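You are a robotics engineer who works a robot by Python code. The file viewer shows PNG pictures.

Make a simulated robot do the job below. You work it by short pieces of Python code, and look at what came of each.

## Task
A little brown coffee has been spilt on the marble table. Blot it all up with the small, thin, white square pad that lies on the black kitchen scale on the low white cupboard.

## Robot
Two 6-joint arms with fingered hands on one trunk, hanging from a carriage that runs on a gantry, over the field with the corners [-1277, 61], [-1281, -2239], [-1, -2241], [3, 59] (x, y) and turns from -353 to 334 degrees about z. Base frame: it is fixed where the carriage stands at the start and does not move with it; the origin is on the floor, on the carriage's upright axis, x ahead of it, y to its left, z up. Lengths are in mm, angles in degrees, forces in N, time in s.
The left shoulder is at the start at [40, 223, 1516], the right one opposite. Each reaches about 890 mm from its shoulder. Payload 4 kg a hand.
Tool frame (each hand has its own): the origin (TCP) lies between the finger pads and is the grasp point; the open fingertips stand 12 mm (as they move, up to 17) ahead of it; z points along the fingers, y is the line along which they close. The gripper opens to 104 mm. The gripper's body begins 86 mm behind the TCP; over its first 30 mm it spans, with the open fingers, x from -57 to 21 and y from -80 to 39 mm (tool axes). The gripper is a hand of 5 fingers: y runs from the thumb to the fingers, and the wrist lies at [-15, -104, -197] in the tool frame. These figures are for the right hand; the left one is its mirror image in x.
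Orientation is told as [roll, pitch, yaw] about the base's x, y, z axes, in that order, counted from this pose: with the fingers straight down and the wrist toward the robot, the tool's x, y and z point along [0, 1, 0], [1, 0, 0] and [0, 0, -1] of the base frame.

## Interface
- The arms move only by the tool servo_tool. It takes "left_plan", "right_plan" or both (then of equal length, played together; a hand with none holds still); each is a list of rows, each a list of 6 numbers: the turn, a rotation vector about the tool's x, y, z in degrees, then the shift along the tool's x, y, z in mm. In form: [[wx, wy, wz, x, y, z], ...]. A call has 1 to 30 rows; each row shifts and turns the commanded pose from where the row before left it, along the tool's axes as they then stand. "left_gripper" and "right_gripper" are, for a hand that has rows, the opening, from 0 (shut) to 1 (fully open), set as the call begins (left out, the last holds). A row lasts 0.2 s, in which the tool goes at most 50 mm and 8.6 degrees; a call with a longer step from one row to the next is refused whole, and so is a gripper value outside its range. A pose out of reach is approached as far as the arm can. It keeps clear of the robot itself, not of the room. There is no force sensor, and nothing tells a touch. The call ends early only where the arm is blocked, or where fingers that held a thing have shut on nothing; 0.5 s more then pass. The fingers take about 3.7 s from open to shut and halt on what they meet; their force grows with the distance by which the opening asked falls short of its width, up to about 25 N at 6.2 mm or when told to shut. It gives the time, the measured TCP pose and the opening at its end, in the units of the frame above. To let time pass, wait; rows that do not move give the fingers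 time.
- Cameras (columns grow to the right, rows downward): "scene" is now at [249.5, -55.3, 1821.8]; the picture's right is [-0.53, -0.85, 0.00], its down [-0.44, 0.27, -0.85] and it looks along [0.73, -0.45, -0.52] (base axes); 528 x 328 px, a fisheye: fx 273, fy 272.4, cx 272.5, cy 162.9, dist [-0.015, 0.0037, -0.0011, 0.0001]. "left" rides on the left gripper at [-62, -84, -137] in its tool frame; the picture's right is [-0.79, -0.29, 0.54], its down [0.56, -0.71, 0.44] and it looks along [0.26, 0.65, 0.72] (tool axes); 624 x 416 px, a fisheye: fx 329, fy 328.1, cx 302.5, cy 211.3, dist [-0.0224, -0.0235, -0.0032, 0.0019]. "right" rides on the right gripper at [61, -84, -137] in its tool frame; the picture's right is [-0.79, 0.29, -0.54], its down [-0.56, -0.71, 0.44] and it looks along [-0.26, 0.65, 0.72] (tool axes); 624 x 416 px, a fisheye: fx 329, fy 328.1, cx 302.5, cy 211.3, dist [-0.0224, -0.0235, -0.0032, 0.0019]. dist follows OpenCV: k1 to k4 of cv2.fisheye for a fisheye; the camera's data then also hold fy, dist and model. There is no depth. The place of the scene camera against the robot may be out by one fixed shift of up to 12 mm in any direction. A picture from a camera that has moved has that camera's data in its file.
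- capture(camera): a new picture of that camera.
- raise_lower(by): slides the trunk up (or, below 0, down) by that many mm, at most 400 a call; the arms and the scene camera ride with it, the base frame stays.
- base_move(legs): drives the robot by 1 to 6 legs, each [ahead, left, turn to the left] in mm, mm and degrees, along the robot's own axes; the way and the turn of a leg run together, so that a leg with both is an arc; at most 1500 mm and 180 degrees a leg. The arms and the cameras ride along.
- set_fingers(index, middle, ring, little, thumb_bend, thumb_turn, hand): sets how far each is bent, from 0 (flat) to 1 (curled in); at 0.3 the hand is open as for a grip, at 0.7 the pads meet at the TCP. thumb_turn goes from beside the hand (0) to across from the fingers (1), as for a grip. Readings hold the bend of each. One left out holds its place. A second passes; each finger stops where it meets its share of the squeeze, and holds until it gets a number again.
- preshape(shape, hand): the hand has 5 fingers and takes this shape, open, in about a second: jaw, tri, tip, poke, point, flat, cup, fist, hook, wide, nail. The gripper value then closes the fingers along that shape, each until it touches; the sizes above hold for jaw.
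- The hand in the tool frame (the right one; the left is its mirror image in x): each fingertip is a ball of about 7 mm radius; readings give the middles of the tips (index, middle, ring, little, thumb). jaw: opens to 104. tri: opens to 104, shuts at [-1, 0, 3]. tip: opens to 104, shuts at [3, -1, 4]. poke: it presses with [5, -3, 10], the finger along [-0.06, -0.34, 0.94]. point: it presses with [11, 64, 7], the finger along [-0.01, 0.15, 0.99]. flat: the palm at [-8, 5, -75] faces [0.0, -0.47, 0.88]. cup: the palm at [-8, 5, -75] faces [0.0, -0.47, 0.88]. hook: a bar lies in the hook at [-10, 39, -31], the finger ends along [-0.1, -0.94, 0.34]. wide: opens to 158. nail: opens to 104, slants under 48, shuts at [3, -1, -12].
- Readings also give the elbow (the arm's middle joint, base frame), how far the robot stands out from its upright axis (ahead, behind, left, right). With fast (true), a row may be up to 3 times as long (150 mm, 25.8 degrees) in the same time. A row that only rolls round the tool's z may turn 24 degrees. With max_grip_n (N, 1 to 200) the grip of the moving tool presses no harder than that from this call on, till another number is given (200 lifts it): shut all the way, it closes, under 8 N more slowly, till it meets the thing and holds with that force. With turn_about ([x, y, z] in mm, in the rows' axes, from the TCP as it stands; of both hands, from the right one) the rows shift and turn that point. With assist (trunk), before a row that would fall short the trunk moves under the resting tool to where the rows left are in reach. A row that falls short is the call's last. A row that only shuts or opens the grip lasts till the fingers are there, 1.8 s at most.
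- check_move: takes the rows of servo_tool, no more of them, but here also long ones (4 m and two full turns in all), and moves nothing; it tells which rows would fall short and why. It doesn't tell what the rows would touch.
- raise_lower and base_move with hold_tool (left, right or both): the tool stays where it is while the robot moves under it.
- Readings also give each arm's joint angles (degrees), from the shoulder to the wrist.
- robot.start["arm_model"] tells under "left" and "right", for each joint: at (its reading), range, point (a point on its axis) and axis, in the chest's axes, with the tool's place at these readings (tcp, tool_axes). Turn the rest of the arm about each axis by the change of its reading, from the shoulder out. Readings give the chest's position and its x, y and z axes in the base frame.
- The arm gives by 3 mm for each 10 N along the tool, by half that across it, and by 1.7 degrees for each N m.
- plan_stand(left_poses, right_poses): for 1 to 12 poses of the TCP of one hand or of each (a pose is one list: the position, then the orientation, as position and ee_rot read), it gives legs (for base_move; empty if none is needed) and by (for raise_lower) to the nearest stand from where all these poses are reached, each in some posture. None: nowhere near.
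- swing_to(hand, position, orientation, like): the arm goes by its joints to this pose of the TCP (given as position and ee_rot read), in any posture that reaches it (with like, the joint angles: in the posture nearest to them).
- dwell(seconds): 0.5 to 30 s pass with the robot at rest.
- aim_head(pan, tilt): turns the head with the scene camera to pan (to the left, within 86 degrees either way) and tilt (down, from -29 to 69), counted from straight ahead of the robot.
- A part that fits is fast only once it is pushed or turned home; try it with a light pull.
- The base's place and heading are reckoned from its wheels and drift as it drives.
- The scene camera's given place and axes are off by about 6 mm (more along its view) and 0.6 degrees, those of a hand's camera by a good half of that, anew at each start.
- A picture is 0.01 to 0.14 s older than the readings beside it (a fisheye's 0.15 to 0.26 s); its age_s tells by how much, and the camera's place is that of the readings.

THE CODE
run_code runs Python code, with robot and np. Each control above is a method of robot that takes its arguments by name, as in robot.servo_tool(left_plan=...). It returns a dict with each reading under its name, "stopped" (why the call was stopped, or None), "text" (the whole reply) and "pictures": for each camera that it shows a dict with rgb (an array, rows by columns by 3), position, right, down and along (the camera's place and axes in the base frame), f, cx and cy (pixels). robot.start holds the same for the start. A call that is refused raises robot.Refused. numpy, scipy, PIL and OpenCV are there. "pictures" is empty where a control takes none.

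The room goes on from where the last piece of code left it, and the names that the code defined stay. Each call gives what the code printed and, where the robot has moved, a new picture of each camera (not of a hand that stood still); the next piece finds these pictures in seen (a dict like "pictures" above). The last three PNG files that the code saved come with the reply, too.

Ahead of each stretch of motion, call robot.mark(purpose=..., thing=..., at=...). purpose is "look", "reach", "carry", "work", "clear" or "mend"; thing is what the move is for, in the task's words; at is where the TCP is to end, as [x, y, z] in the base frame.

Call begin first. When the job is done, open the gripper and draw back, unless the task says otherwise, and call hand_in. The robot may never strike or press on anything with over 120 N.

Request:
begin()

```text
The code runs in /workdir/runs/start0.
time_s: 0.0
left_position: [618.3, -72.9, 950.6]
left_ee_rot: [0.0, 0.0, 0.0]
left_grip_width: 103.9
left_shape: jaw
left_bend: [0.3, 0.3, 0.3, 0.3, 0.3, 0.98]
left_fingertips: [[-11.5, 58.9, 3.5], [10.0, 58.3, 3.6], [31.0, 59.7, 0.3], [54.8, 54.9, -18.3], [0.3, -59.4, 1.9]]
left_joint angles: [44.0, -20.9, 0.0, 22.3, 142.6, 35.7, -145.5]
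left_elbow: [281.2, 100.5, 1304.0]
right_position: [257.5, -367.3, 942.1]
right_ee_rot: [0.0, -0.1, -0.1]
right_grip_width: 103.7
right_shape: jaw
right_bend: [0.3, 0.3, 0.3, 0.3, 0.3, 0.98]
right_fingertips: [[9.9, 57.3, 2.7], [-10.6, 59.1, 3.7], [-30.5, 58.8, -0.2], [-55.0, 55.3, -18.4], [-0.1, -60.3, 2.0]]
right_joint angles: [-40.3, 23.5, 0.0, 113.0, 8.8, -35.0, 15.8]
right_elbow: [-140.2, -359.7, 1256.3]
trunk travel left (down, up): [-689.0, 111.0]
robot x, y, heading: [0.5, 0.2, 0.1]
stands out: [695.0, 213.0, 295.0, 431.0]
chest position: [0.3, 0.4, 1517.2]
chest axes: [[1.0, 0.0, 0.0], [0.0, 1.0, 0.0], [0.0, 0.0, 1.0]]
head pan, tilt: [-31.7, 31.3]
at 0 s; pictures: scene, right, left
```

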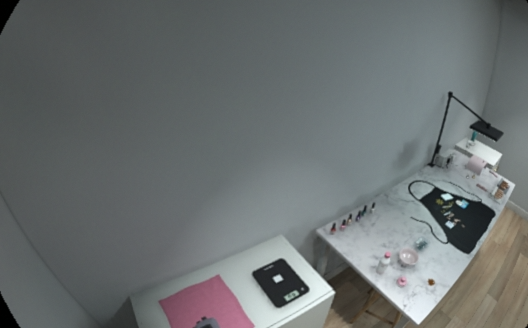

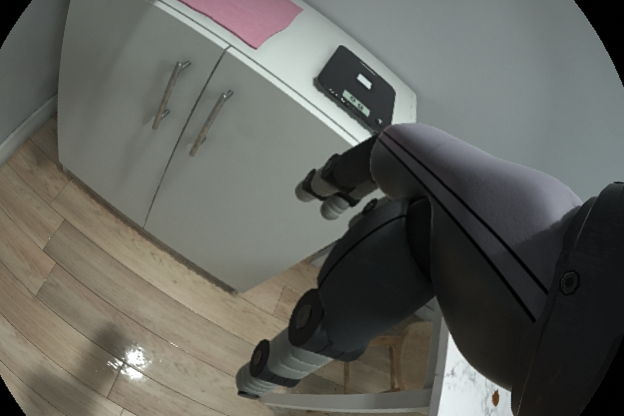

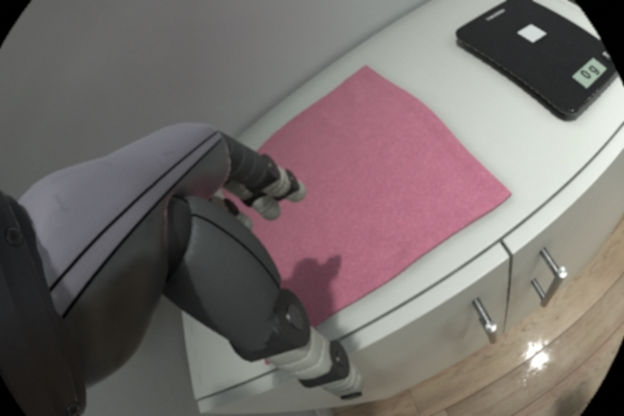

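```python
import numpy as np, cv2
from PIL import Image
S=robot.start
print(S.keys())
for k,p in S['pictures'].items():
    print(k,{a:(b if a!='rgb' else b.shape) for a,b in p.items()})
print(S['arm_model'])
def save(p,name,box=None,s=3):
    im=p['rgb'] if isinstance(p,dict) else p
    if box: im=im[box[1]:box[3],box[0]:box[2]]
    im=cv2.resize(im,None,fx=s,fy=s,interpolation=cv2.INTER_CUBIC)
    Image.fromarray(im).save(name)
save(S['pictures']['scene'],'a.png',(230,130,528,328),5)
save(S['pictures']['left'],'b.png',(430,0,624,140),6)
save(S['pictures']['right'],'c.png',(290,20,440,150),6)
```

```text
dict_keys(['stopped', 'text', 'time_s', 'left_position', 'left_ee_rot', 'left_grip_width', 'left_shape', 'left_bend', 'left_fingertips', 'left_joint angles', 'left_elbow', 'right_position', 'right_ee_rot', 'right_grip_width', 'right_shape', 'right_bend', 'right_fingertips', 'right_joint angles', 'right_elbow', 'trunk travel left (down, up)', 'robot x, y, heading', 'stands out', 'chest position', 'chest axes', 'head pan, tilt', 'pictures', 'arm_model'])
scene {'position': array([ 249.5,  -55.3, 1821.8]), 'right': array([-0.5259, -0.8506,  0.    ]), 'down': array([-0.4418,  0.2732, -0.8545]), 'along': array([ 0.7268, -0.4494, -0.5194]), 'f': 273.0, 'cx': 272.5, 'cy': 162.9, 'fy': 272.4, 'dist': array([-0.015 ,  0.0037, -0.0011,  0.0001]), 'model': 'fisheye', 'age_s': 0.179, 'rgb': (328, 528, 3)}
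right {'position': array([ 173.3, -306.4, 1078.5]), 'right': array([ 0.2873, -0.7885,  0.5438]), 'down': array([-0.7063, -0.5579, -0.4357]), 'along': array([ 0.6469, -0.259 , -0.7173]), 'f': 329.0, 'cx': 302.5, 'cy': 211.3, 'fy': 328.1, 'dist': array([-0.0224, -0.0235, -0.0032,  0.0019]), 'model': 'fisheye', 'age_s': 0.217, 'rgb': (416, 624, 3)}
left {'position': array([ 533.1, -134. , 1087.6]), 'right': array([-0.2873, -0.789 , -0.5431]), 'down': array([-0.7053,  0.5579, -0.4375]), 'along': array([ 0.6482,  0.2573, -0.7167]), 'f': 329.0, 'cx': 302.5, 'cy': 211.3, 'fy': 328.1, 'dist': array([-0.0224, -0.0235, -0.0032,  0.0019]), 'model': 'fisheye', 'age_s': 0.212, 'rgb': (416, 624, 3)}
{'left': {'at': [44.02, -20.91, 0.0, 22.31, 142.56, 35.71, -145.46], 'range': [[-66.0, 170.0], [-23.0, 147.0], [0.0, 0.0], [2.0, 144.0], [-164.0, 164.0], [-115.0, 115.0], [-172.0, 172.0]], 'point': [[40.0, 152.4, 0.0], [40.0, 223.0, 0.0], [107.0, 186.1, -69.3], [285.2, 100.2, -210.1], [358.8, 63.5, -272.6], [514.1, -57.5, -369.2], [547.2, -57.4, -413.0]], 'axis': [[0.0, -1.0, 0.0], [0.7191, 0.0, 0.6949], [0.0, 0.0, 0.0], [-0.248, -0.9342, 0.2566], [-0.8735, 0.3302, 0.3577], [0.4515, 0.8241, 0.3421], [-0.6032, -0.0006, 0.7976]], 'slides': [False, False, False, False, False, False, False], 'tcp': [618.8, -72.3, -566.2], 'tool_axes': [[-0.0008, 1.0, 0.0001], [1.0, 0.0008, 0.0017], [0.0017, 0.0001, -1.0]]}, 'right': {'at': [-40.32, 23.51, 0.0, 113.04, 8.8, -35.01, 15.77], 'range': [[-66.0, 170.0], [-23.0, 147.0], [0.0, 0.0], [2.0, 144.0], [-164.0, 164.0], [-115.0, 115.0], [-172.0, 172.0]], 'point': [[40.0, -152.3, 0.0], [40.0, -223.0, 0.0], [-21.3, -264.2, -72.2], [-141.1, -360.3, -260.2], [-56.3, -355.9, -319.1], [153.4, -383.4, -376.5], [186.5, -383.3, -420.4]], 'axis': [[0.0, -1.0, 0.0], [-0.7625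, 0.0, 0.647], [0.0, 0.0, 0.0], [0.2581, -0.917, 0.3041], [0.9339, 0.1561, -0.3218], [0.2172, -0.9623, 0.1634], [0.6018, 0.0002, -0.7986]], 'slides': [False, False, False, False, False, False, False], 'tcp': [257.9, -368.3, -573.7], 'tool_axes': [[-0.0002, 1.0, 0.0001], [1.0, 0.0002, 0.0], [0.0, 0.0001, -1.0]]}}
at 0 s; pictures: a.png, b.png, c.png
```

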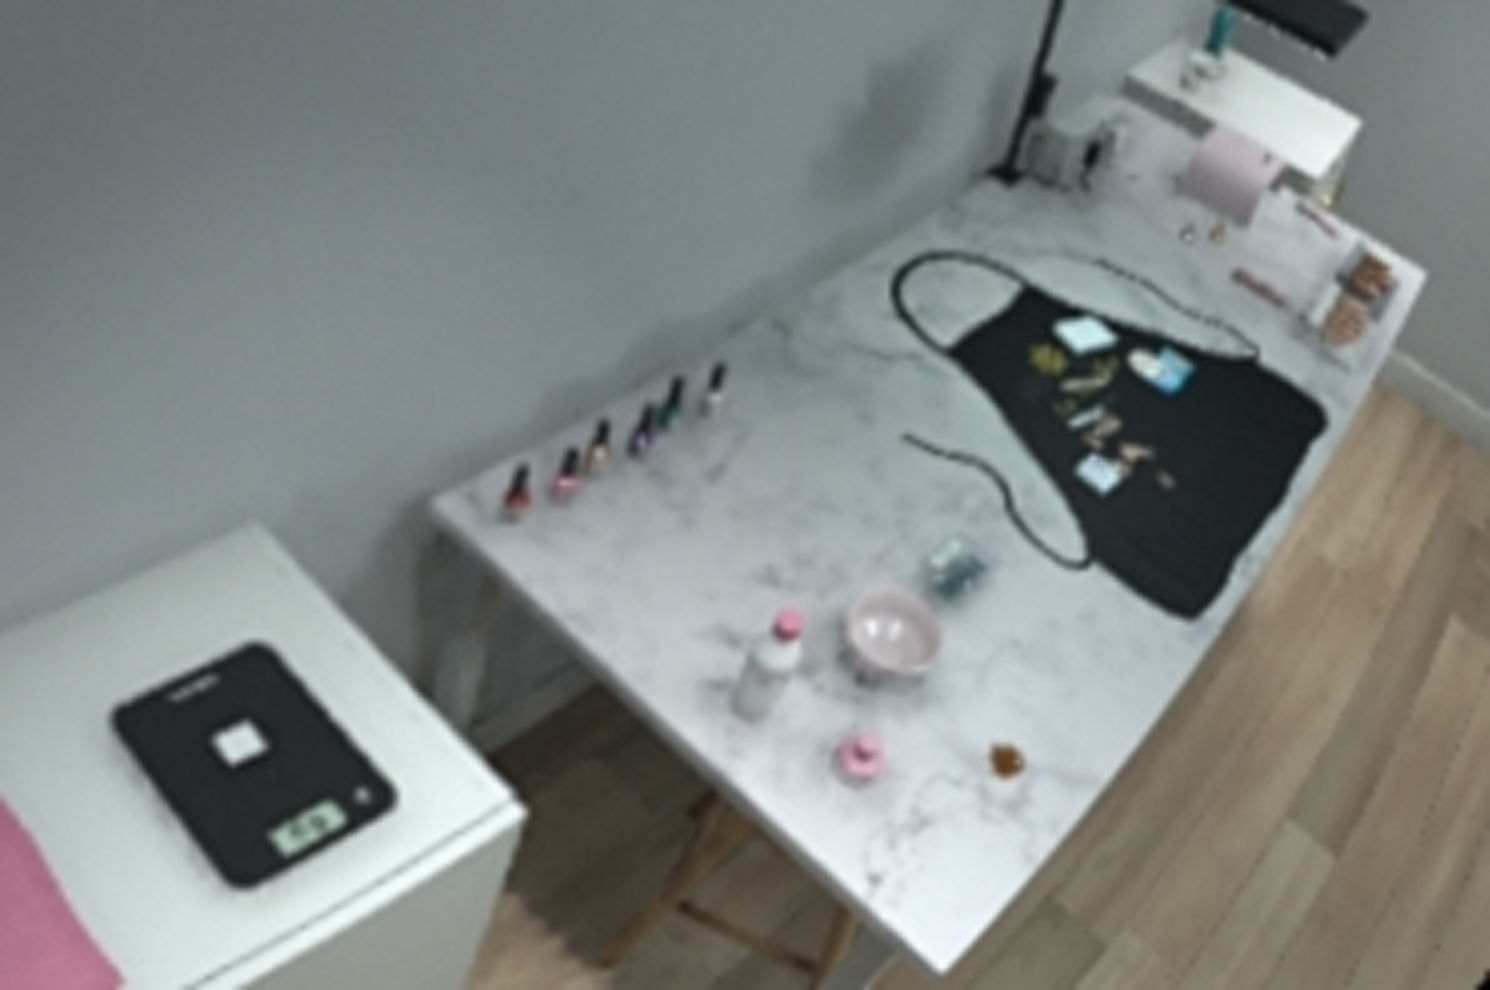

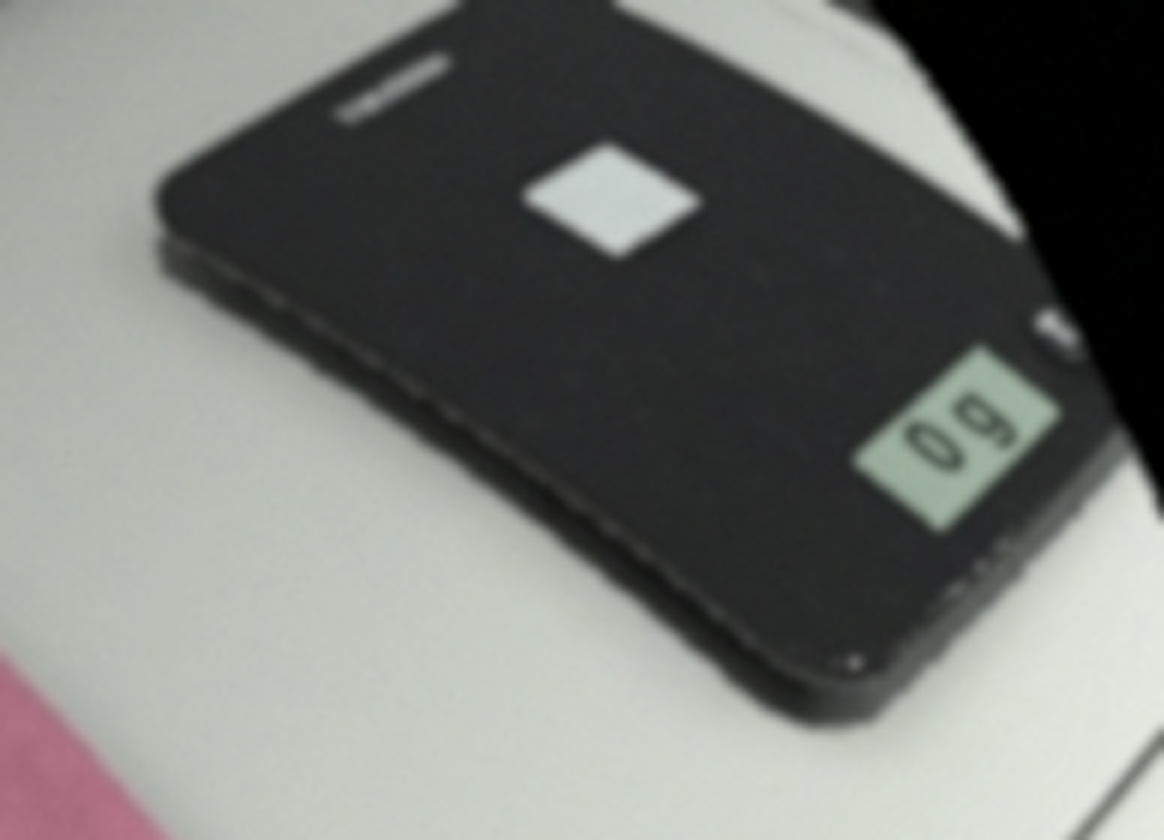

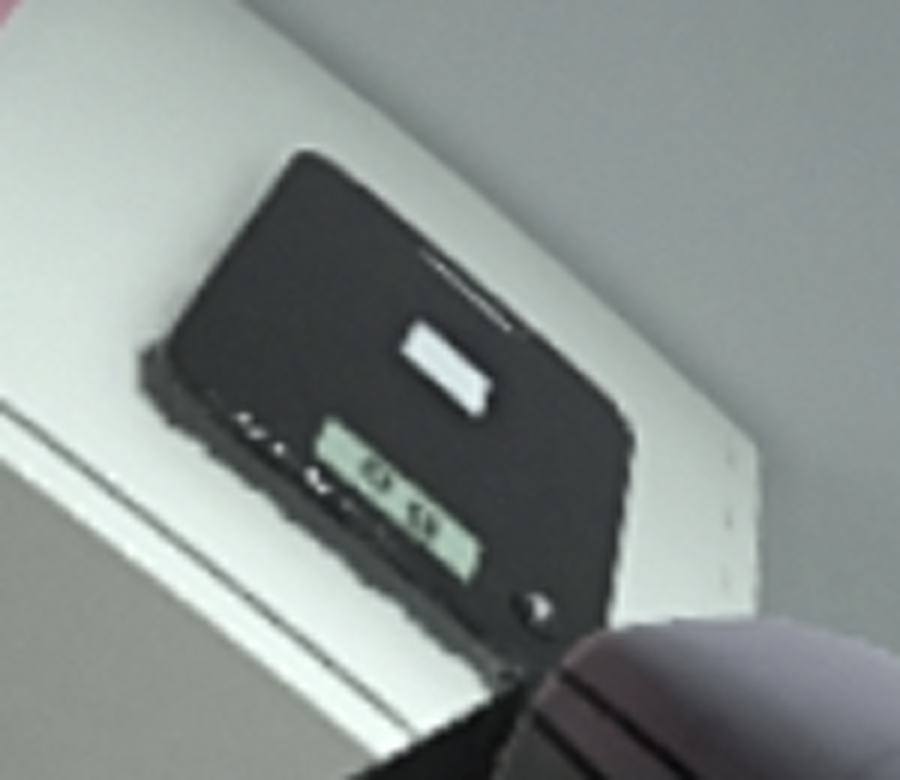

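```python
from scipy.spatial.transform import Rotation as Rot
def ray(p,u,v):
    K=np.array([[p['f'],0,p['cx']],[0,p['fy'],p['cy']],[0,0,1.]])
    x=(u-p['cx'])/p['f']; y=(v-p['cy'])/p['fy']
    td=np.hypot(x,y); k=p['dist']; t=td
    for i in range(20):
        f=t*(1+k[0]*t**2+k[1]*t**4+k[2]*t**6+k[3]*t**8)-td
        df=1+3*k[0]*t**2+5*k[1]*t**4+7*k[2]*t**6+9*k[3]*t**8
        t-=f/df
    s=np.sin(t)/max(td,1e-9)
    d=x*s*p['right']+y*s*p['down']+np.cos(t)*p['along']
    return np.array(p['position'],float),d/np.linalg.norm(d)
def proj(p,X):
    d=np.array(X,float)-p['position']
    x,y,z=d@p['right'],d@p['down'],d@p['along']
    r=np.hypot(x,y); t=np.arctan2(r,z); k=p['dist']
    td=t*(1+k[0]*t**2+k[1]*t**4+k[2]*t**6+k[3]*t**8)
    return np.stack([p['cx']+p['f']*td*x/r,p['cy']+p['fy']*td*y/r],-1)
def tri(rays):
    A=np.zeros((3,3));b=np.zeros(3)
    for o,d in rays:
        M=np.eye(3)-np.outer(d,d);A+=M;b+=M@o
    X=np.linalg.solve(A,b)
    return X,[float(np.linalg.norm(np.cross(X-o,d)).round(1)) for o,d in rays]
def onz(p,u,v,z):
    o,d=ray(p,u,v);return o+d*(z-o[2])/d[2]
def px(box,s,u,v): return (box[0]+(u+.5)/s-.5, box[1]+(v+.5)/s-.5)
P0=S['pictures']
bs,bl,br=(230,130),(430,0),(290,20)
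np.set_printoptions(precision=1,suppress=True)
# corners: far-left, far-right, near-right, near-left
sc=[(209,740),(250,720),(272,746),(230,768)]
lc=[(520,195),(607,141),(703,201),(618,261)]
rc=[(418,319),(494,381),(479,418),(400,349)]
for a,b,c in zip(sc,lc,rc):
    rs=[ray(P0['scene'],*px(bs,5,*a)),ray(P0['left'],*px(bl,6,*b)),ray(P0['right'],*px(br,6,*c))]
    print(tri(rs),tri(rs[1:]))
print('disp')
for a,b,c in zip([(266,833),(330,798),(349,825),(286,861)],[(851,461),(982,343),(1063,412),(941,534)],[(328,417),(483,545),(470,584),(312,452)]):
    rs=[ray(P0['scene'],*px(bs,5,*a)),ray(P0['left'],*px(bl,6,*b)),ray(P0['right'],*px(br,6,*c))]
    print(tri(rs),tri(rs[1:]))
print('spill',tri([ray(P0['scene'],*px(bs,5,1006,761)),ray(P0['right'],495.5,398)]))
save(P0['right'],'c.png',(400,300,560,416),6)
```

```text
(array([ 831.9, -411.5,  813.7]), [8.9, 8.8, 8.4]) (array([ 810.9, -402.1,  821.9]), [3.1, 3.1])
(array([ 830.7, -449.1,  815. ]), [10.7, 8.5, 10.9]) (array([ 808.5, -435.8,  823.6]), [3.2, 3.2])
(array([ 797.6, -448.6,  814.2]), [11.3, 7.4, 11.4]) (array([ 778.5, -435.4,  821.8]), [3.4, 3.4])
(array([ 796.8, -409.2,  814.6]), [9.1, 7.7, 8.4]) (array([ 779.1, -400. ,  821.7]), [2.7, 2.7])
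disp
(array([ 720.8, -397. ,  814.9]), [12.0, 9.3, 9.5]) (array([ 704.2, -387.9,  821.5]), [3.3, 3.3])
(array([ 720.5, -460.6,  816. ]), [12.4, 9.8, 10.3]) (array([ 703.3, -448.9,  822.7]), [3.7, 3.7])
(array([ 691.7, -458.2,  816.5]), [10.2, 7.2, 9.2]) (array([ 679.3, -448.5,  821.5]), [3.6, 3.6])
(array([ 691.1, -395.3,  816.6]), [9.6, 6.5, 8.3]) (array([ 679.8, -388. ,  821.2]), [3.2, 3.2])
spill (array([  372.1, -1091.7,   709.7]), [4.7, 4.7])
at 0 s; pictures: c.png
```

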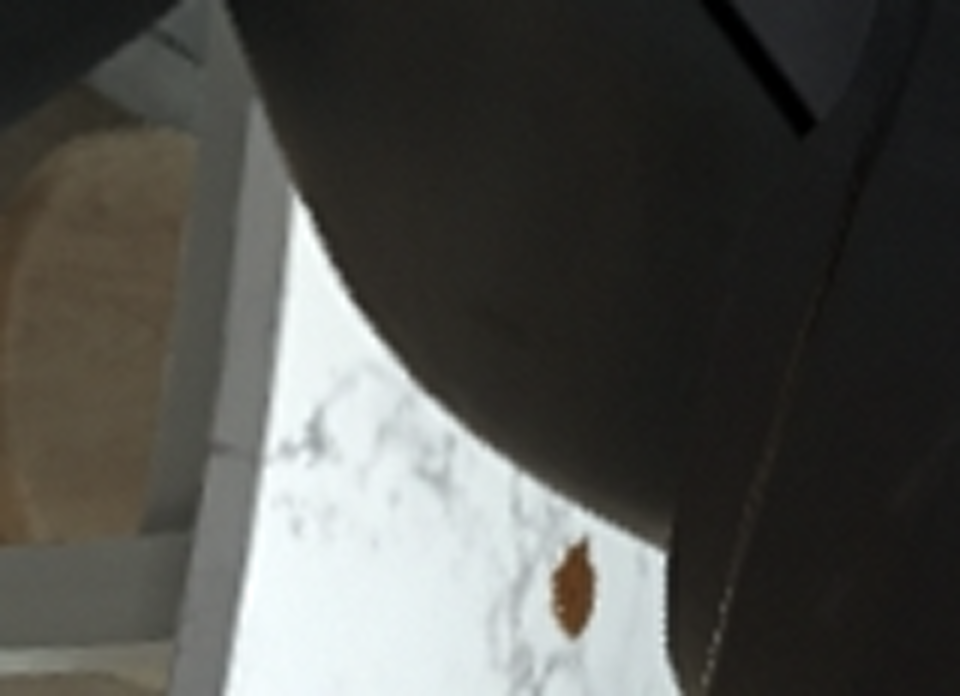

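```python
sp=P0['scene']
for n,(u,v),z in [('table near-left',(940,972),715),('table far-left',(432,497),715),('table near-right',(1425,272),715),('bottle base',(752,705),715),('pink jar',(858,765),725),('bowl',(890,655),725),('glass',(950,580),725),('cup front right',(525,808),800),('cup back right',(250,522),800),('apron',(1190,617),715),('spill',(1006,761),715)]:
    print(n,onz(sp,*px(bs,5,u,v),z))
print('wall left floor',onz(P0['right'],10,160,0),onz(P0['right'],55,113,0))
print('cupboard foot',onz(P0['right'],237,292,20),onz(P0['right'],60,165,20))
for uv in [(586,537),(574,640),(552,595),(597,590)]:
    print(onz(P0['right'],*px((400,300),6,*uv),712))
AM=S['arm_model']
R0=np.array([[0,1,0],[1,0,0],[0,0,-1.]]).T
def Rof(rpy): return Rot.from_euler('xyz',rpy,degrees=True).as_matrix()@R0
def fk(h,q):
    m=AM[h];R=np.eye(3);t=np.zeros(3);pts=[]
    for i in range(7):
        a=np.array(m['axis'][i]);p=np.array(m['point'][i])
        pts.append(R@p+t)
        if not a.any(): continue
        Ri=Rot.from_rotvec(a*np.radians(q[i]-m['at'][i])).as_matrix()
        t=R@(p-Ri@p)+t;R=R@Ri
    return R@np.array(m['tcp'])+t,R@np.array(m['tool_axes']).T,pts
from scipy.optimize import least_squares
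def ik(h,pos,rpy,chest,head,q0):
    Rc=Rot.from_euler('z',head,degrees=True).as_matrix()
    p=Rc.T@(np.array(pos)-chest);Rt=Rc.T@Rof(rpy)
    idx=[0,1,3,4,5,6]
    def f(x):
        q=np.zeros(7);q[idx]=x
        a,b,_=fk(h,q)
        return np.r_[a-p,200*Rot.from_matrix(b@Rt.T).as_rotvec()]
    rg=np.array(AM[h]['range'])[idx]
    r=least_squares(f,np.clip(np.array(q0)[idx],rg[:,0]+.1,rg[:,1]-.1),bounds=(rg[:,0],rg[:,1]))
    q=np.zeros(7);q[idx]=r.x
    return q,round(float(np.linalg.norm(r.fun)),1),Rc@fk(h,q)[2][3]+chest
qR=S['right_joint angles'];qL=S['left_joint angles']
for hd,by,cz in [(30,-250,1350),(40,-300,1400),(45,-300,1420),(45,-450,1400),(60,-450,1400)]:
    print('R',hd,by,cz,ik('right',[800,-422,815],[0,0,0],np.array([0,by,cz]),hd,qR))
for hd,by,cz in [(-45,-550,1400),(-45,-400,1400),(-45,-300,1380),(-60,-400,1400),(-60,-600,1400),(-70,-600,1400)]:
    print('L',hd,by,cz,ik('left',[800,-422,815],[0,0,0],np.array([0,by,cz]),hd,qL),ik('left',[800,-422,815],[0,0,0],np.array([0,by,cz]),hd,[40,0,0,40,0,-35,0])[:2])
print(robot.plan_stand(right_poses=[[800,-422,815,0,0,0],[800,-422,900,0,0,0]]))
print(robot.plan_stand(left_poses=[[800,-422,815,0,0,0],[800,-422,900,0,0,0]]))
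print(robot.plan_stand(right_poses=[[800,-422,815,0,0,0],[800,-422,900,0,0,0],[372,-1092,710,0,0,-60]]))
print(robot.plan_stand(left_poses=[[800,-422,815,0,0,0],[800,-422,900,0,0,0],[372,-1092,710,0,0,-60]]))
```

```text
table near-left [ 272.  -833.5  715. ]
table far-left [1049.7 -841.5  715. ]
table near-right [  283.8 -2738.4   715. ]
bottle base [ 615.5 -922.4  715. ]
pink jar [ 486.2 -945.3  725. ]
bowl [  555.4 -1088.1   725. ]
glass [  574.6 -1238.2   725. ]
cup front right [ 634.7 -607.1  800. ]
cup back right [1061.8 -600.4  800. ]
apron [  315.1 -1454.2   715. ]
spill [  375.7 -1084.4   715. ]
wall left floor [515.5 442.7   0. ] [804.2 454.7   0. ]
cupboard foot [ 631.6 -574.7   20. ] [634.9 234.   20. ]
[  392.8 -1095.5   712. ]
[  344.8 -1095.    712. ]
[  361.  -1065.9   712. ]
[  371. -1114.   712.]
R 30 -250 1350 (array([ 35.8,  21.8,   0. ,  36.2,   6.9, -39. ,  18.4]), 0.0, array([ 393.4, -428.3, 1108.8]))
R 40 -300 1400 (array([ 29.7,  25.8,   0. ,  31.4,   5.9, -31.2,  28.9]), 0.0, array([ 407.9, -444.5, 1145.8]))
R 45 -300 1420 (array([ 25.2,  29.5,   0. ,  29.5,   9.5, -27.3,  31.6]), 0.0, array([ 415.6, -439.8, 1162.1]))
R 45 -450 1400 (array([ 40.7,  18.3,   0. ,  14.9, -16.1, -27.3,  49.1]), 0.0, array([ 429.1, -489. , 1171.8]))
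R 60 -450 1400 (array([ 11.1,  34. ,   0. ,  48.3,   3.4, -40.2,  56.9]), 0.0, array([ 421.9, -549.7, 1125.7]))
L -45 -550 1400 (array([  42.7,   35.1,    0. ,    2. ,  164. ,   15.3, -135. ]), 52.9, array([ 476.6, -431.5, 1213.6])) (array([ 19.5,  31.7,   0. ,  41. ,  11.2, -33.7,  33.8]), 0.0)
L -45 -400 1400 (array([  50.1,   26.7,    0. ,    2. ,  164. ,   21.8, -136.4]), 20.9, array([ 475.7, -341.7, 1225.8])) (array([ 38.7,  18.8,   0. ,  18.4, -14. , -28.9,  47.5]), 0.0)
L -45 -300 1380 (array([  53.2,   21.3,    0. ,    5.9,  164. ,   27.7, -136.1]), 12.7, array([ 468.7, -276.8, 1212.3])) (array([ 49.1,  12.2,   0. ,   5.1, -32. , -26.4,  63.2]), 13.1)
L -60 -400 1400 (array([  40.8,   37.8,    0. ,    2. ,  164. ,   22. , -124. ]), 50.7, array([ 496.2, -391.3, 1214. ])) (array([ 10.2,  34.5,   0. ,  49. ,   4. , -40.1,  57. ]), 0.0)
L -60 -600 1400 (array([ 26.6,  48.5,   0. ,   2. ,  69.7, -21.8, -18.9]), 24.7, array([ 500.8, -506.3, 1209.5])) (array([-15.2,  49.2,   0. ,  52. ,  27. , -23.7,  56. ]), 0.0)
L -70 -600 1400 (array([  9.1,  54.1,   0. ,   2. ,  99.4, -23.2, -29.4]), 24.0, array([ 506.4, -524.1, 1205.6])) (array([-34.7,  52.4,   0. ,  50.4,  22.1, -12.6,  80.8]), 0.0)
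{'stopped': None, 'text': 'legs: [[-0.4, -225.0, 0.0], [0.0, 0.0, 30.0]]\nby: -400.0', 'legs': [[-0.4, -225.0, 0.0], [0.0, 0.0, 30.0]], 'by': -400.0, 'pictures': {}}
{'stopped': None, 'text': 'legs: [[-0.5, -300.0, 0.0], [0.0, 0.0, -60.0]]\nby: -400.0', 'legs': [[-0.5, -300.0, 0.0], [0.0, 0.0, -60.0]], 'by': -400.0, 'pictures': {}}
{'stopped': None, 'text': 'legs: [[-1.4, -825.0, 0.0], [0.0, 0.0, 90.0]]\nby: -600.0', 'legs': [[-1.4, -825.0, 0.0], [0.0, 0.0, 90.0]], 'by': -600.0, 'pictures': {}}
{'stopped': None, 'text': 'legs: [[-1.1, -675.0, 0.0], [0.0, 0.0, -90.0]]\nby: -600.0', 'legs': [[-1.1, -675.0, 0.0], [0.0, 0.0, -90.0]], 'by': -600.0, 'pictures': {}}
at 0 s; pictures: scene
```

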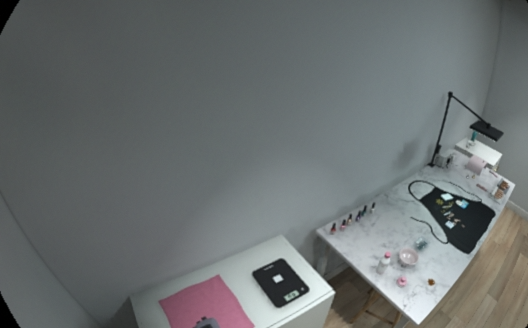

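```python
for hd,by in [(45,-300),(50,-300),(50,-340),(55,-340),(55,-380)]:
    print(hd,by)
    print('  hi',ik('right',[790,-422,942],[0,0,0],np.array([0,by,1517]),hd,qR)[:2])
    print('  lo',ik('right',[805,-422,815],[0,0,0],np.array([0,by,1430]),hd,qR)[:2])
for hd,bx,by,yaw in [(50,0,-800,0),(50,-100,-850,0),(50,-200,-900,0),(50,-250,-950,0),(30,-150,-850,0),(20,-100,-800,-20),(50,0,-650,-45),(20,0,-600,-45),(0,0,-600,-45)]:
    Rz=Rot.from_euler('z',hd,degrees=True).as_matrix()
    print(hd,bx,by,yaw,ik('right',[372,-1092,712],[0,0,yaw],np.array([bx,by,1430]),hd,qR),'left at',Rz@np.array([618,-73,863])+[bx,by,0])
```

```text
45 -300
  hi (array([ 14.9,  32.2,   0. ,  49.6,  10.2, -38.1,  37.6]), 0.0)
  lo (array([ 34.6,  28.6,   0. ,  12.4,   9.9, -18.3,  26.1]), 2.7)
50 -300
  hi (array([  5.8,  37.7,   0. ,  54.7,  13.8, -37.5,  44.9]), 0.0)
  lo (array([ 20.9,  33.4,   0. ,  28.1,  14.2, -24.4,  33.3]), 0.0)
50 -340
  hi (array([ 10.1,  34. ,   0. ,  53.5,   8.6, -39.8,  45.7]), 0.0)
  lo (array([ 24.7,  30.3,   0. ,  25.8,   6.8, -24.9,  38. ]), 0.0)
55 -340
  hi (array([  0.7,  39.6,   0. ,  57.9,  12.1, -38.8,  53.6]), 0.0)
  lo (array([ 13.9,  35. ,   0. ,  35.2,  11.1, -27.4,  44.3]), 0.0)
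55 -380
  hi (array([  6. ,  35.9,   0. ,  56.2,   7.6, -41.3,  53.2]), 0.0)
  lo (array([ 18.7,  32. ,   0. ,  32.3,   5. , -28.2,  46.9]), 0.0)
50 0 -800 0 (array([-48. ,  23.8,   0. ,  61.9, -96.7, -18.9, 164.8]), 0.0, array([  165.4, -1165.5,  1196.6])) left at [ 453.2 -373.5  863. ]
50 -100 -850 0 (array([-37. ,  25.3,   0. ,  60.5, -67.1, -15.3, 133.1]), 0.0, array([  104.5, -1182.1,  1163.2])) left at [ 353.2 -423.5  863. ]
50 -200 -900 0 (array([-21.3,  25.3,   0. ,  54.2, -35.6, -15.8,  96.7]), 0.0, array([   54.7, -1172.4,  1129.2])) left at [ 253.2 -473.5  863. ]
50 -250 -950 0 (array([ -9.6,  23.7,   0. ,  47.9, -25. , -18.2,  81.1]), 0.0, array([   37.8, -1168.9,  1114.2])) left at [ 203.2 -523.5  863. ]
30 -150 -850 0 (array([-10.8,  17. ,   0. ,  58.7, -16.5, -17.7,  52.3]), 0.0, array([   18.7, -1126.6,  1101.2])) left at [ 421.7 -604.2  863. ]
20 -100 -800 -20 (array([ -9.4,  12.1,   0. ,  58.9, -32.1, -25.4,  71.3]), 0.0, array([   15. , -1072.5,  1093.1])) left at [ 505.7 -657.2  863. ]
50 0 -650 -45 (array([-47.7,  23.2,   0. ,  53.2, -49.2, -25.3, 159.4]), 0.0, array([  163. , -1013.6,  1194.9])) left at [ 453.2 -223.5  863. ]
20 0 -600 -45 (array([-23.3,  26.2,   0. ,  54.2, -32.1, -23.3, 106.9]), 0.0, array([  77.4, -970.9, 1134.4])) left at [ 605.7 -457.2  863. ]
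0 0 -600 -45 (array([ -1.2,  16.1,   0. ,  47.7, -28.5, -23.5,  73. ]), 0.0, array([  63.3, -918.3, 1098.7])) left at [ 618. -673.  863.]
at 0 s; pictures: none, as the robot has not moved
```

```python
def leg_to(cur,tgt):
    th=np.radians(tgt[2]-cur[2]);h=np.radians(cur[2])
    d=np.array(tgt[:2])-np.array(cur[:2])
    a=-(h+th/2);k=1 if abs(th)<1e-6 else (th/2)/np.sin(th/2)
    v=k*np.array([[np.cos(a),-np.sin(a)],[np.sin(a),np.cos(a)]])@d
    return [float(v[0]),float(v[1]),float(tgt[2]-cur[2])]
robot.mark(purpose="reach",thing="small thin white square pad on the kitchen scale",at=[800,-422,835])
lg=leg_to(S['robot x, y, heading'],[-3,-320,50]);print(lg)
r=robot.base_move(legs=[lg]);print(r['text'])
P1=r['pictures']
r=robot.aim_head(pan=-68,tilt=55);print(r['text'])
last=r
```

```text
[-143.2302996029032, -297.92647261807645, 49.9]
time_s: 2.8
left_position: [452.7, 101.9, 950.9]
left_ee_rot: [0.0, -0.1, 49.6]
left_grip_width: 103.9
left_shape: jaw
left_bend: [0.3, 0.3, 0.3, 0.3, 0.3, 0.98]
left_fingertips: [[-11.5, 58.9, 3.5], [10.0, 58.3, 3.6], [31.0, 59.7, 0.3], [54.8, 54.9, -18.3], [0.3, -59.4, 1.9]]
left_joint angles: [44.0, -20.9, 0.0, 22.3, 142.6, 35.7, -145.5]
left_elbow: [101.7, -39.5, 1307.4]
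right_position: [442.9, -364.6, 941.8]
right_ee_rot: [0.1, 0.0, 49.6]
right_grip_width: 103.7
right_shape: jaw
right_bend: [0.3, 0.3, 0.3, 0.3, 0.3, 0.98]
right_fingertips: [[9.9, 57.3, 2.7], [-10.6, 59.1, 3.7], [-30.5, 58.8, -0.2], [-55.0, 55.3, -18.4], [-0.1, -60.3, 2.0]]
right_joint angles: [-40.3, 23.5, 0.0, 113.0, 8.8, -35.0, 15.8]
right_elbow: [179.7, -661.7, 1254.7]
trunk travel left (down, up): [-689.0, 111.0]
robot x, y, heading: [-4.1, -321.6, 49.7]
stands out: [695.0, 213.0, 295.0, 431.0]
chest position: [-3.5, -322.7, 1516.4]
chest axes: [[0.6485, 0.7613, 0.0], [-0.7613, 0.6485, -0.0001], [0.0, 0.0001, 1.0]]
head pan, tilt: [-31.7, 31.3]
time_s: 4.3
left_position: [452.6, 101.7, 951.0]
left_ee_rot: [0.0, -0.1, 49.6]
left_grip_width: 103.9
left_shape: jaw
left_bend: [0.3, 0.3, 0.3, 0.3, 0.3, 0.98]
left_fingertips: [[-11.5, 58.9, 3.5], [10.0, 58.3, 3.6], [31.0, 59.7, 0.3], [54.8, 54.9, -18.3], [0.3, -59.4, 1.9]]
left_joint angles: [44.0, -20.9, 0.0, 22.3, 142.6, 35.7, -145.5]
left_elbow: [101.7, -39.5, 1307.4]
right_position: [442.9, -364.7, 941.8]
right_ee_rot: [0.1, 0.0, 49.6]
right_grip_width: 103.7
right_shape: jaw
right_bend: [0.3, 0.3, 0.3, 0.3, 0.3, 0.98]
right_fingertips: [[9.9, 57.3, 2.7], [-10.6, 59.1, 3.7], [-30.5, 58.8, -0.2], [-55.0, 55.3, -18.4], [-0.1, -60.3, 2.0]]
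right_joint angles: [-40.3, 23.5, 0.0, 113.0, 8.8, -35.0, 15.8]
right_elbow: [179.7, -661.7, 1254.7]
trunk travel left (down, up): [-689.0, 111.0]
robot x, y, heading: [-4.0, -322.0, 49.7]
stands out: [695.0, 213.0, 295.0, 431.0]
chest position: [-3.5, -323.0, 1516.4]
chest axes: [[0.6481, 0.7615, 0.0], [-0.7615, 0.6481, 0.0], [0.0, 0.0, 1.0]]
head pan, tilt: [-68.0, 55.1]
at 4 s; pictures: scene, right, left
```

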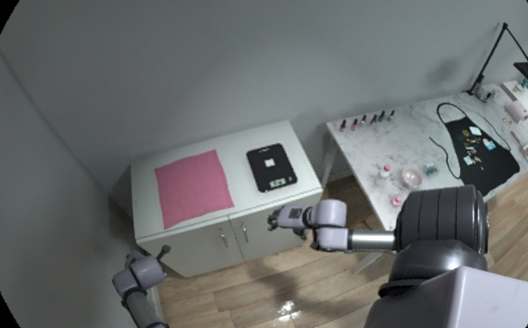

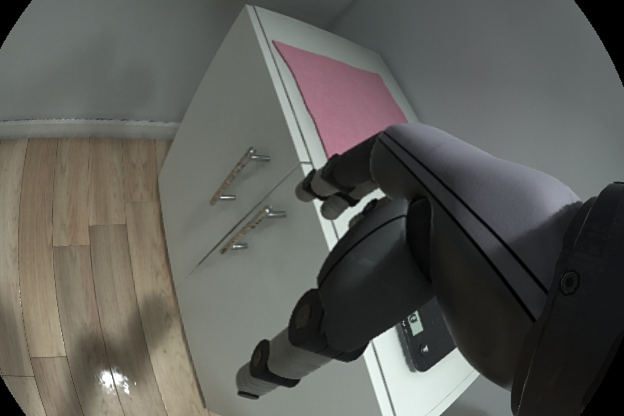

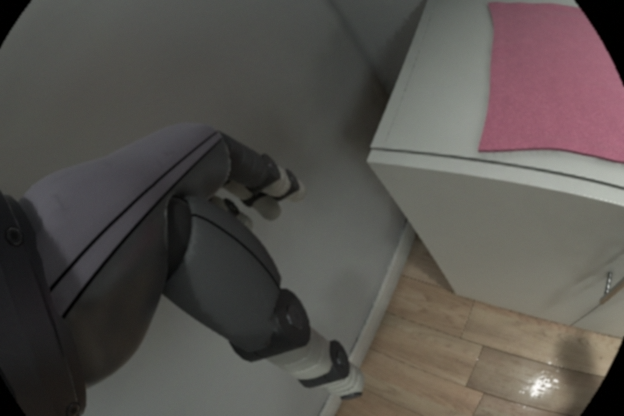

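```python
P1=dict(seen)
def rows_path(p0,rpy0,way,step=40,rstep=7.5):
    rows=[];p=np.array(p0,float);R=Rof(rpy0)
    for w in way:
        p1=np.array(w[0],float);R1=Rof(w[1]);st=w[2] if len(w)>2 else step
        rv=Rot.from_matrix(R.T@R1).as_rotvec()
        n=int(max(1,np.ceil(np.linalg.norm(p1-p)/st),np.ceil(np.degrees(np.linalg.norm(rv))/rstep)))
        d=(p1-p)/n
        for i in range(n):
            rows.append([*map(float,np.degrees(rv/n)),*map(float,R.T@d)])
            R=R@Rot.from_rotvec(rv/n).as_matrix()
        p=p1
    return rows
def show(r):
    print('stopped',r['stopped'])
    for k in r:
        if k.startswith('right_') or k in('time_s','chest position','robot x, y, heading','left_position'): print(' ',k,r[k])
def go(way,**kw):
    global last
    rows=rows_path(last['right_position'],last['right_ee_rot'],way)
    last=robot.servo_tool(right_plan=rows,**kw);show(last);return last
last=robot.preshape(shape='nail',hand='right');show(last)
way=[([785,-422,930],[0,0,0])]
print(robot.check_move(right_plan=rows_path(last['right_position'],last['right_ee_rot'],way))['text'])
go(way,right_gripper=47/104)
```

```text
stopped None
  time_s 5.2
  left_position [452.6, 101.8, 951.0]
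  right_position [442.9, -364.7, 941.9]
  right_ee_rot [0.1, 0.0, 49.6]
  right_grip_width 99.1
  right_shape nail
  right_bend [0.32, 0.9, 0.93, 0.92, 0.3, 0.98]
  right_fingertips [[10.6, 57.3, 2.2], [-10.6, -3.7, -43.0], [-26.3, -8.5, -50.8], [-42.7, -10.4, -56.0], [-0.1, -60.3, 2.0]]
  right_joint angles [-40.3, 23.5, 0.0, 113.0, 8.8, -35.0, 15.8]
  right_elbow [179.7, -661.7, 1254.7]
  robot x, y, heading [-4.0, -322.0, 49.7]
  chest position [-3.5, -323.0, 1516.4]
every row is in reach
right fingertips at the last pose, as now bent (base frame): [[842.0, -411.0, 928.0], [781.0, -432.0, 974.0], [777.0, -448.0, 982.0], [775.0, -464.0, 987.0], [726.0, -422.0, 929.0]]
stopped None
  time_s 7.5
  left_position [452.6, 101.6, 950.9]
  right_position [784.5, -425.0, 933.8]
  right_ee_rot [0.1, 0.1, 0.0]
  right_grip_width 44.7
  right_shape nail
  right_bend [0.61, 0.93, 0.95, 0.96, 0.39, 1.0]
  right_fingertips [[9.1, 28.8, -11.2], [-9.7, -3.6, -47.5], [-26.4, -7.4, -55.0], [-41.8, -9.1, -61.0], [1.2, -30.8, -12.5]]
  right_joint angles [9.6, 34.8, 0.0, 51.4, 10.6, -37.1, 44.2]
  right_elbow [390.4, -505.0, 1238.9]
  robot x, y, heading [-4.0, -322.0, 49.7]
  chest position [-3.5, -323.0, 1516.4]
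at 7 s; pictures: scene, right
```

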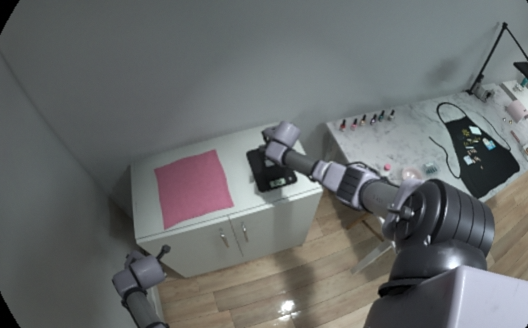

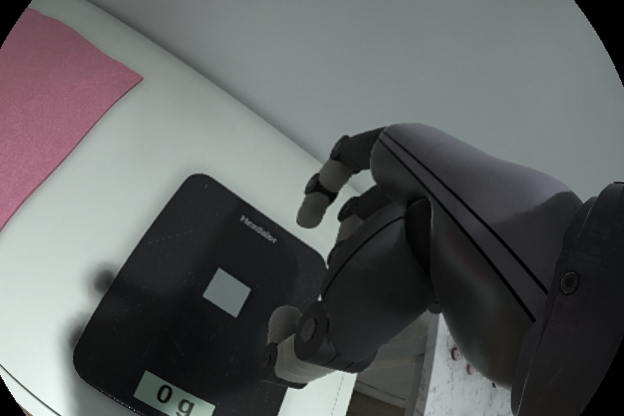

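```python
P2=dict(seen)
c=robot.capture(camera='right');print(c['text'])
P2['right']=c['pictures']['right'];print({a:b for a,b in P2['right'].items() if a!='rgb'})
save(P2['right'],'a.png',(180,180,350,390),5)
from scipy.ndimage import map_coordinates
def quad(p,cs,w=3.0,frac=(.2,.8)):
    g=p['rgb'].astype(float).mean(2);cs=np.array(cs,float);cen=cs.mean(0)
    for it in range(3):
        L=[]
        for i in range(4):
            a,b=cs[i],cs[(i+1)%4];t=(b-a)/np.linalg.norm(b-a);n=np.array([-t[1],t[0]])
            if n@(a-cen)<0:n=-n
            pts=[]
            for s in np.linspace(*frac,15):
                m=a+(b-a)*s;o=np.linspace(-w,w,61);q=m+o[:,None]*n
                v=map_coordinates(g,[q[:,1],q[:,0]],order=1)
                hi,lo=v[:8].mean(),v[-8:].mean()
                pts.append(m+n*(-w+2*w*np.clip((v-lo)/(hi-lo),0,1).mean()))
            pts=np.array(pts);c0=pts.mean(0);nn=np.linalg.svd(pts-c0)[2][1]
            L.append((nn,nn@c0))
        cs=np.array([np.linalg.solve([L[i-1][0],L[i][0]],[L[i-1][1],L[i][1]]) for i in range(4)])
    return cs
q2=quad(P2['right'],[(219,267),(251,289),(236,317),(202,295)]);print(q2)
q0=quad(P0['right'],[px(br,6,*c) for c in rc],2.5);ql=quad(P0['left'],[px(bl,6,*c) for c in lc])
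for i in range(4):
    print(tri([ray(P2['right'],*q2[i]),ray(P0['right'],*q0[i])]),tri([ray(P2['right'],*q2[i]),ray(P0['left'],*ql[i])]))
for z in (805,812,820):
    X=np.array([onz(P2['right'],*c,z) for c in q2]);print(z,X.mean(0),np.linalg.norm(X-np.roll(X,1,0),axis=1),X[:,:2].tolist())
```

```text
taken
{'position': array([ 701. , -362.9, 1071. ]), 'right': array([ 0.3, -0.8,  0.5]), 'down': array([-0.7, -0.6, -0.4]), 'along': array([ 0.6, -0.3, -0.7]), 'f': 329.0, 'cx': 302.5, 'cy': 211.3, 'fy': 328.1, 'dist': array([-0., -0., -0.,  0.]), 'model': 'fisheye', 'age_s': 0.216}
[[218.4 267.1]
 [250.9 288.7]
 [235.7 317.7]
 [201.9 295.6]]
(array([ 822.7, -402.2,  814.6]), [0.3, 0.3]) (array([ 815.1, -402.4,  824.7]), [3.0, 3.0])
(array([ 821.6, -436.1,  813.8]), [1.1, 1.1]) (array([ 812.5, -435.4,  826.3]), [3.6, 3.6])
(array([ 790.7, -436.6,  813.2]), [1.0, 1.0]) (array([ 782.5, -434.4,  825.6]), [4.4, 4.4])
(array([ 792.4, -401.6,  813.4]), [0.1, 0.1]) (array([ 785.4, -402. ,  823.4]), [3.9, 3.9])
805 [ 810.5 -421.1  805. ] [31.9 35.9 32.3 35.3] [[827.1985910390048, -403.97998269540625], [825.7710016416634, -439.8385266672398], [793.5433749819327, -437.9391172019194], [795.3444275714187, -402.71898323158945]]
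812 [ 807.6 -419.6  812. ] [31.  34.9 31.4 34.3] [[823.8775754853468, -402.8989305192114], [822.4875542300407, -437.81382859704934], [791.108023008724, -435.96440359134255], [792.861679477434, -401.67111525181076]]
820 [ 804.3 -417.8  820. ] [30.1 33.9 30.5 33.3] [[820.082129138309, -401.66344231784575], [818.7350429024718, -435.49988794540303], [788.3247636107711, -433.7075880363976], [790.0242530843086, -400.47355184634944]]
at 7 s; pictures: a.png
```

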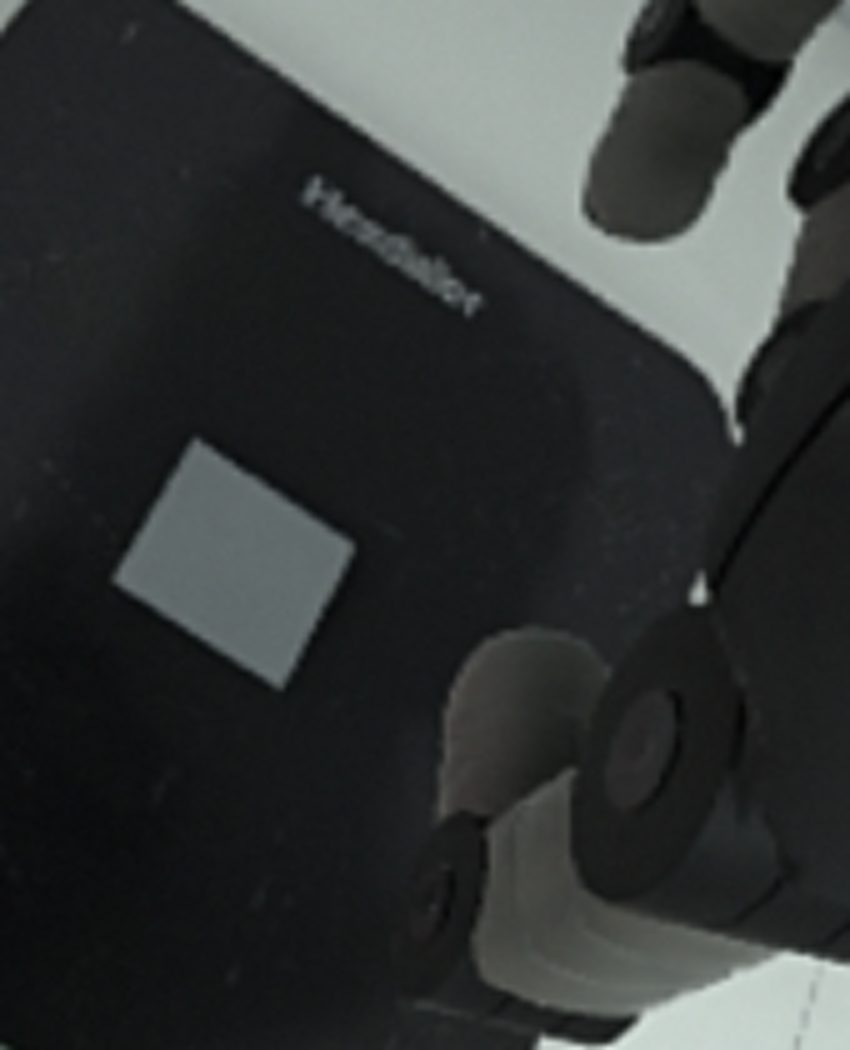

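```python
print(ik('right',[808,-424,805],[0,0,-6],np.array([-3.5,-323,1426]),49.7,qR))
last=robot.raise_lower(by=-90);show(last)
c=robot.capture(camera='right');P3=c['pictures']['right'];print(P3['position'])
X=np.array([onz(P2['right'],*c,814) for c in q2])
g=proj(P3,X);print(g)
save(P3,'a.png',(200,150,400,390),5)
```

```text
(array([ 31.9,  30. ,   0. ,  10.9,  -0.9, -18.3,  46. ]), 4.2, array([ 442.1, -408.2, 1188.9]))
stopped None
  time_s 9.1
  left_position [453.1, 102.7, 861.5]
  right_position [785.3, -424.2, 843.9]
  right_ee_rot [0.0, -0.1, 0.0]
  right_grip_width 44.7
  right_shape nail
  right_bend [0.61, 0.93, 0.95, 0.96, 0.39, 1.0]
  right_fingertips [[9.1, 28.8, -11.2], [-9.7, -3.6, -47.5], [-26.4, -7.4, -55.0], [-41.8, -9.1, -61.0], [1.2, -30.8, -12.5]]
  right_joint angles [9.6, 34.7, 0.0, 51.4, 10.1, -37.1, 44.4]
  right_elbow [389.3, -508.2, 1151.0]
  robot x, y, heading [-3.9, -322.0, 49.7]
  chest position [-3.5, -322.3, 1426.6]
[ 701.6 -363.3  979.5]
[[264.5 225.3]
 [306.8 255.5]
 [290.1 293.8]
 [244.1 262.7]]
at 9 s; pictures: scene, right, left, a.png
```

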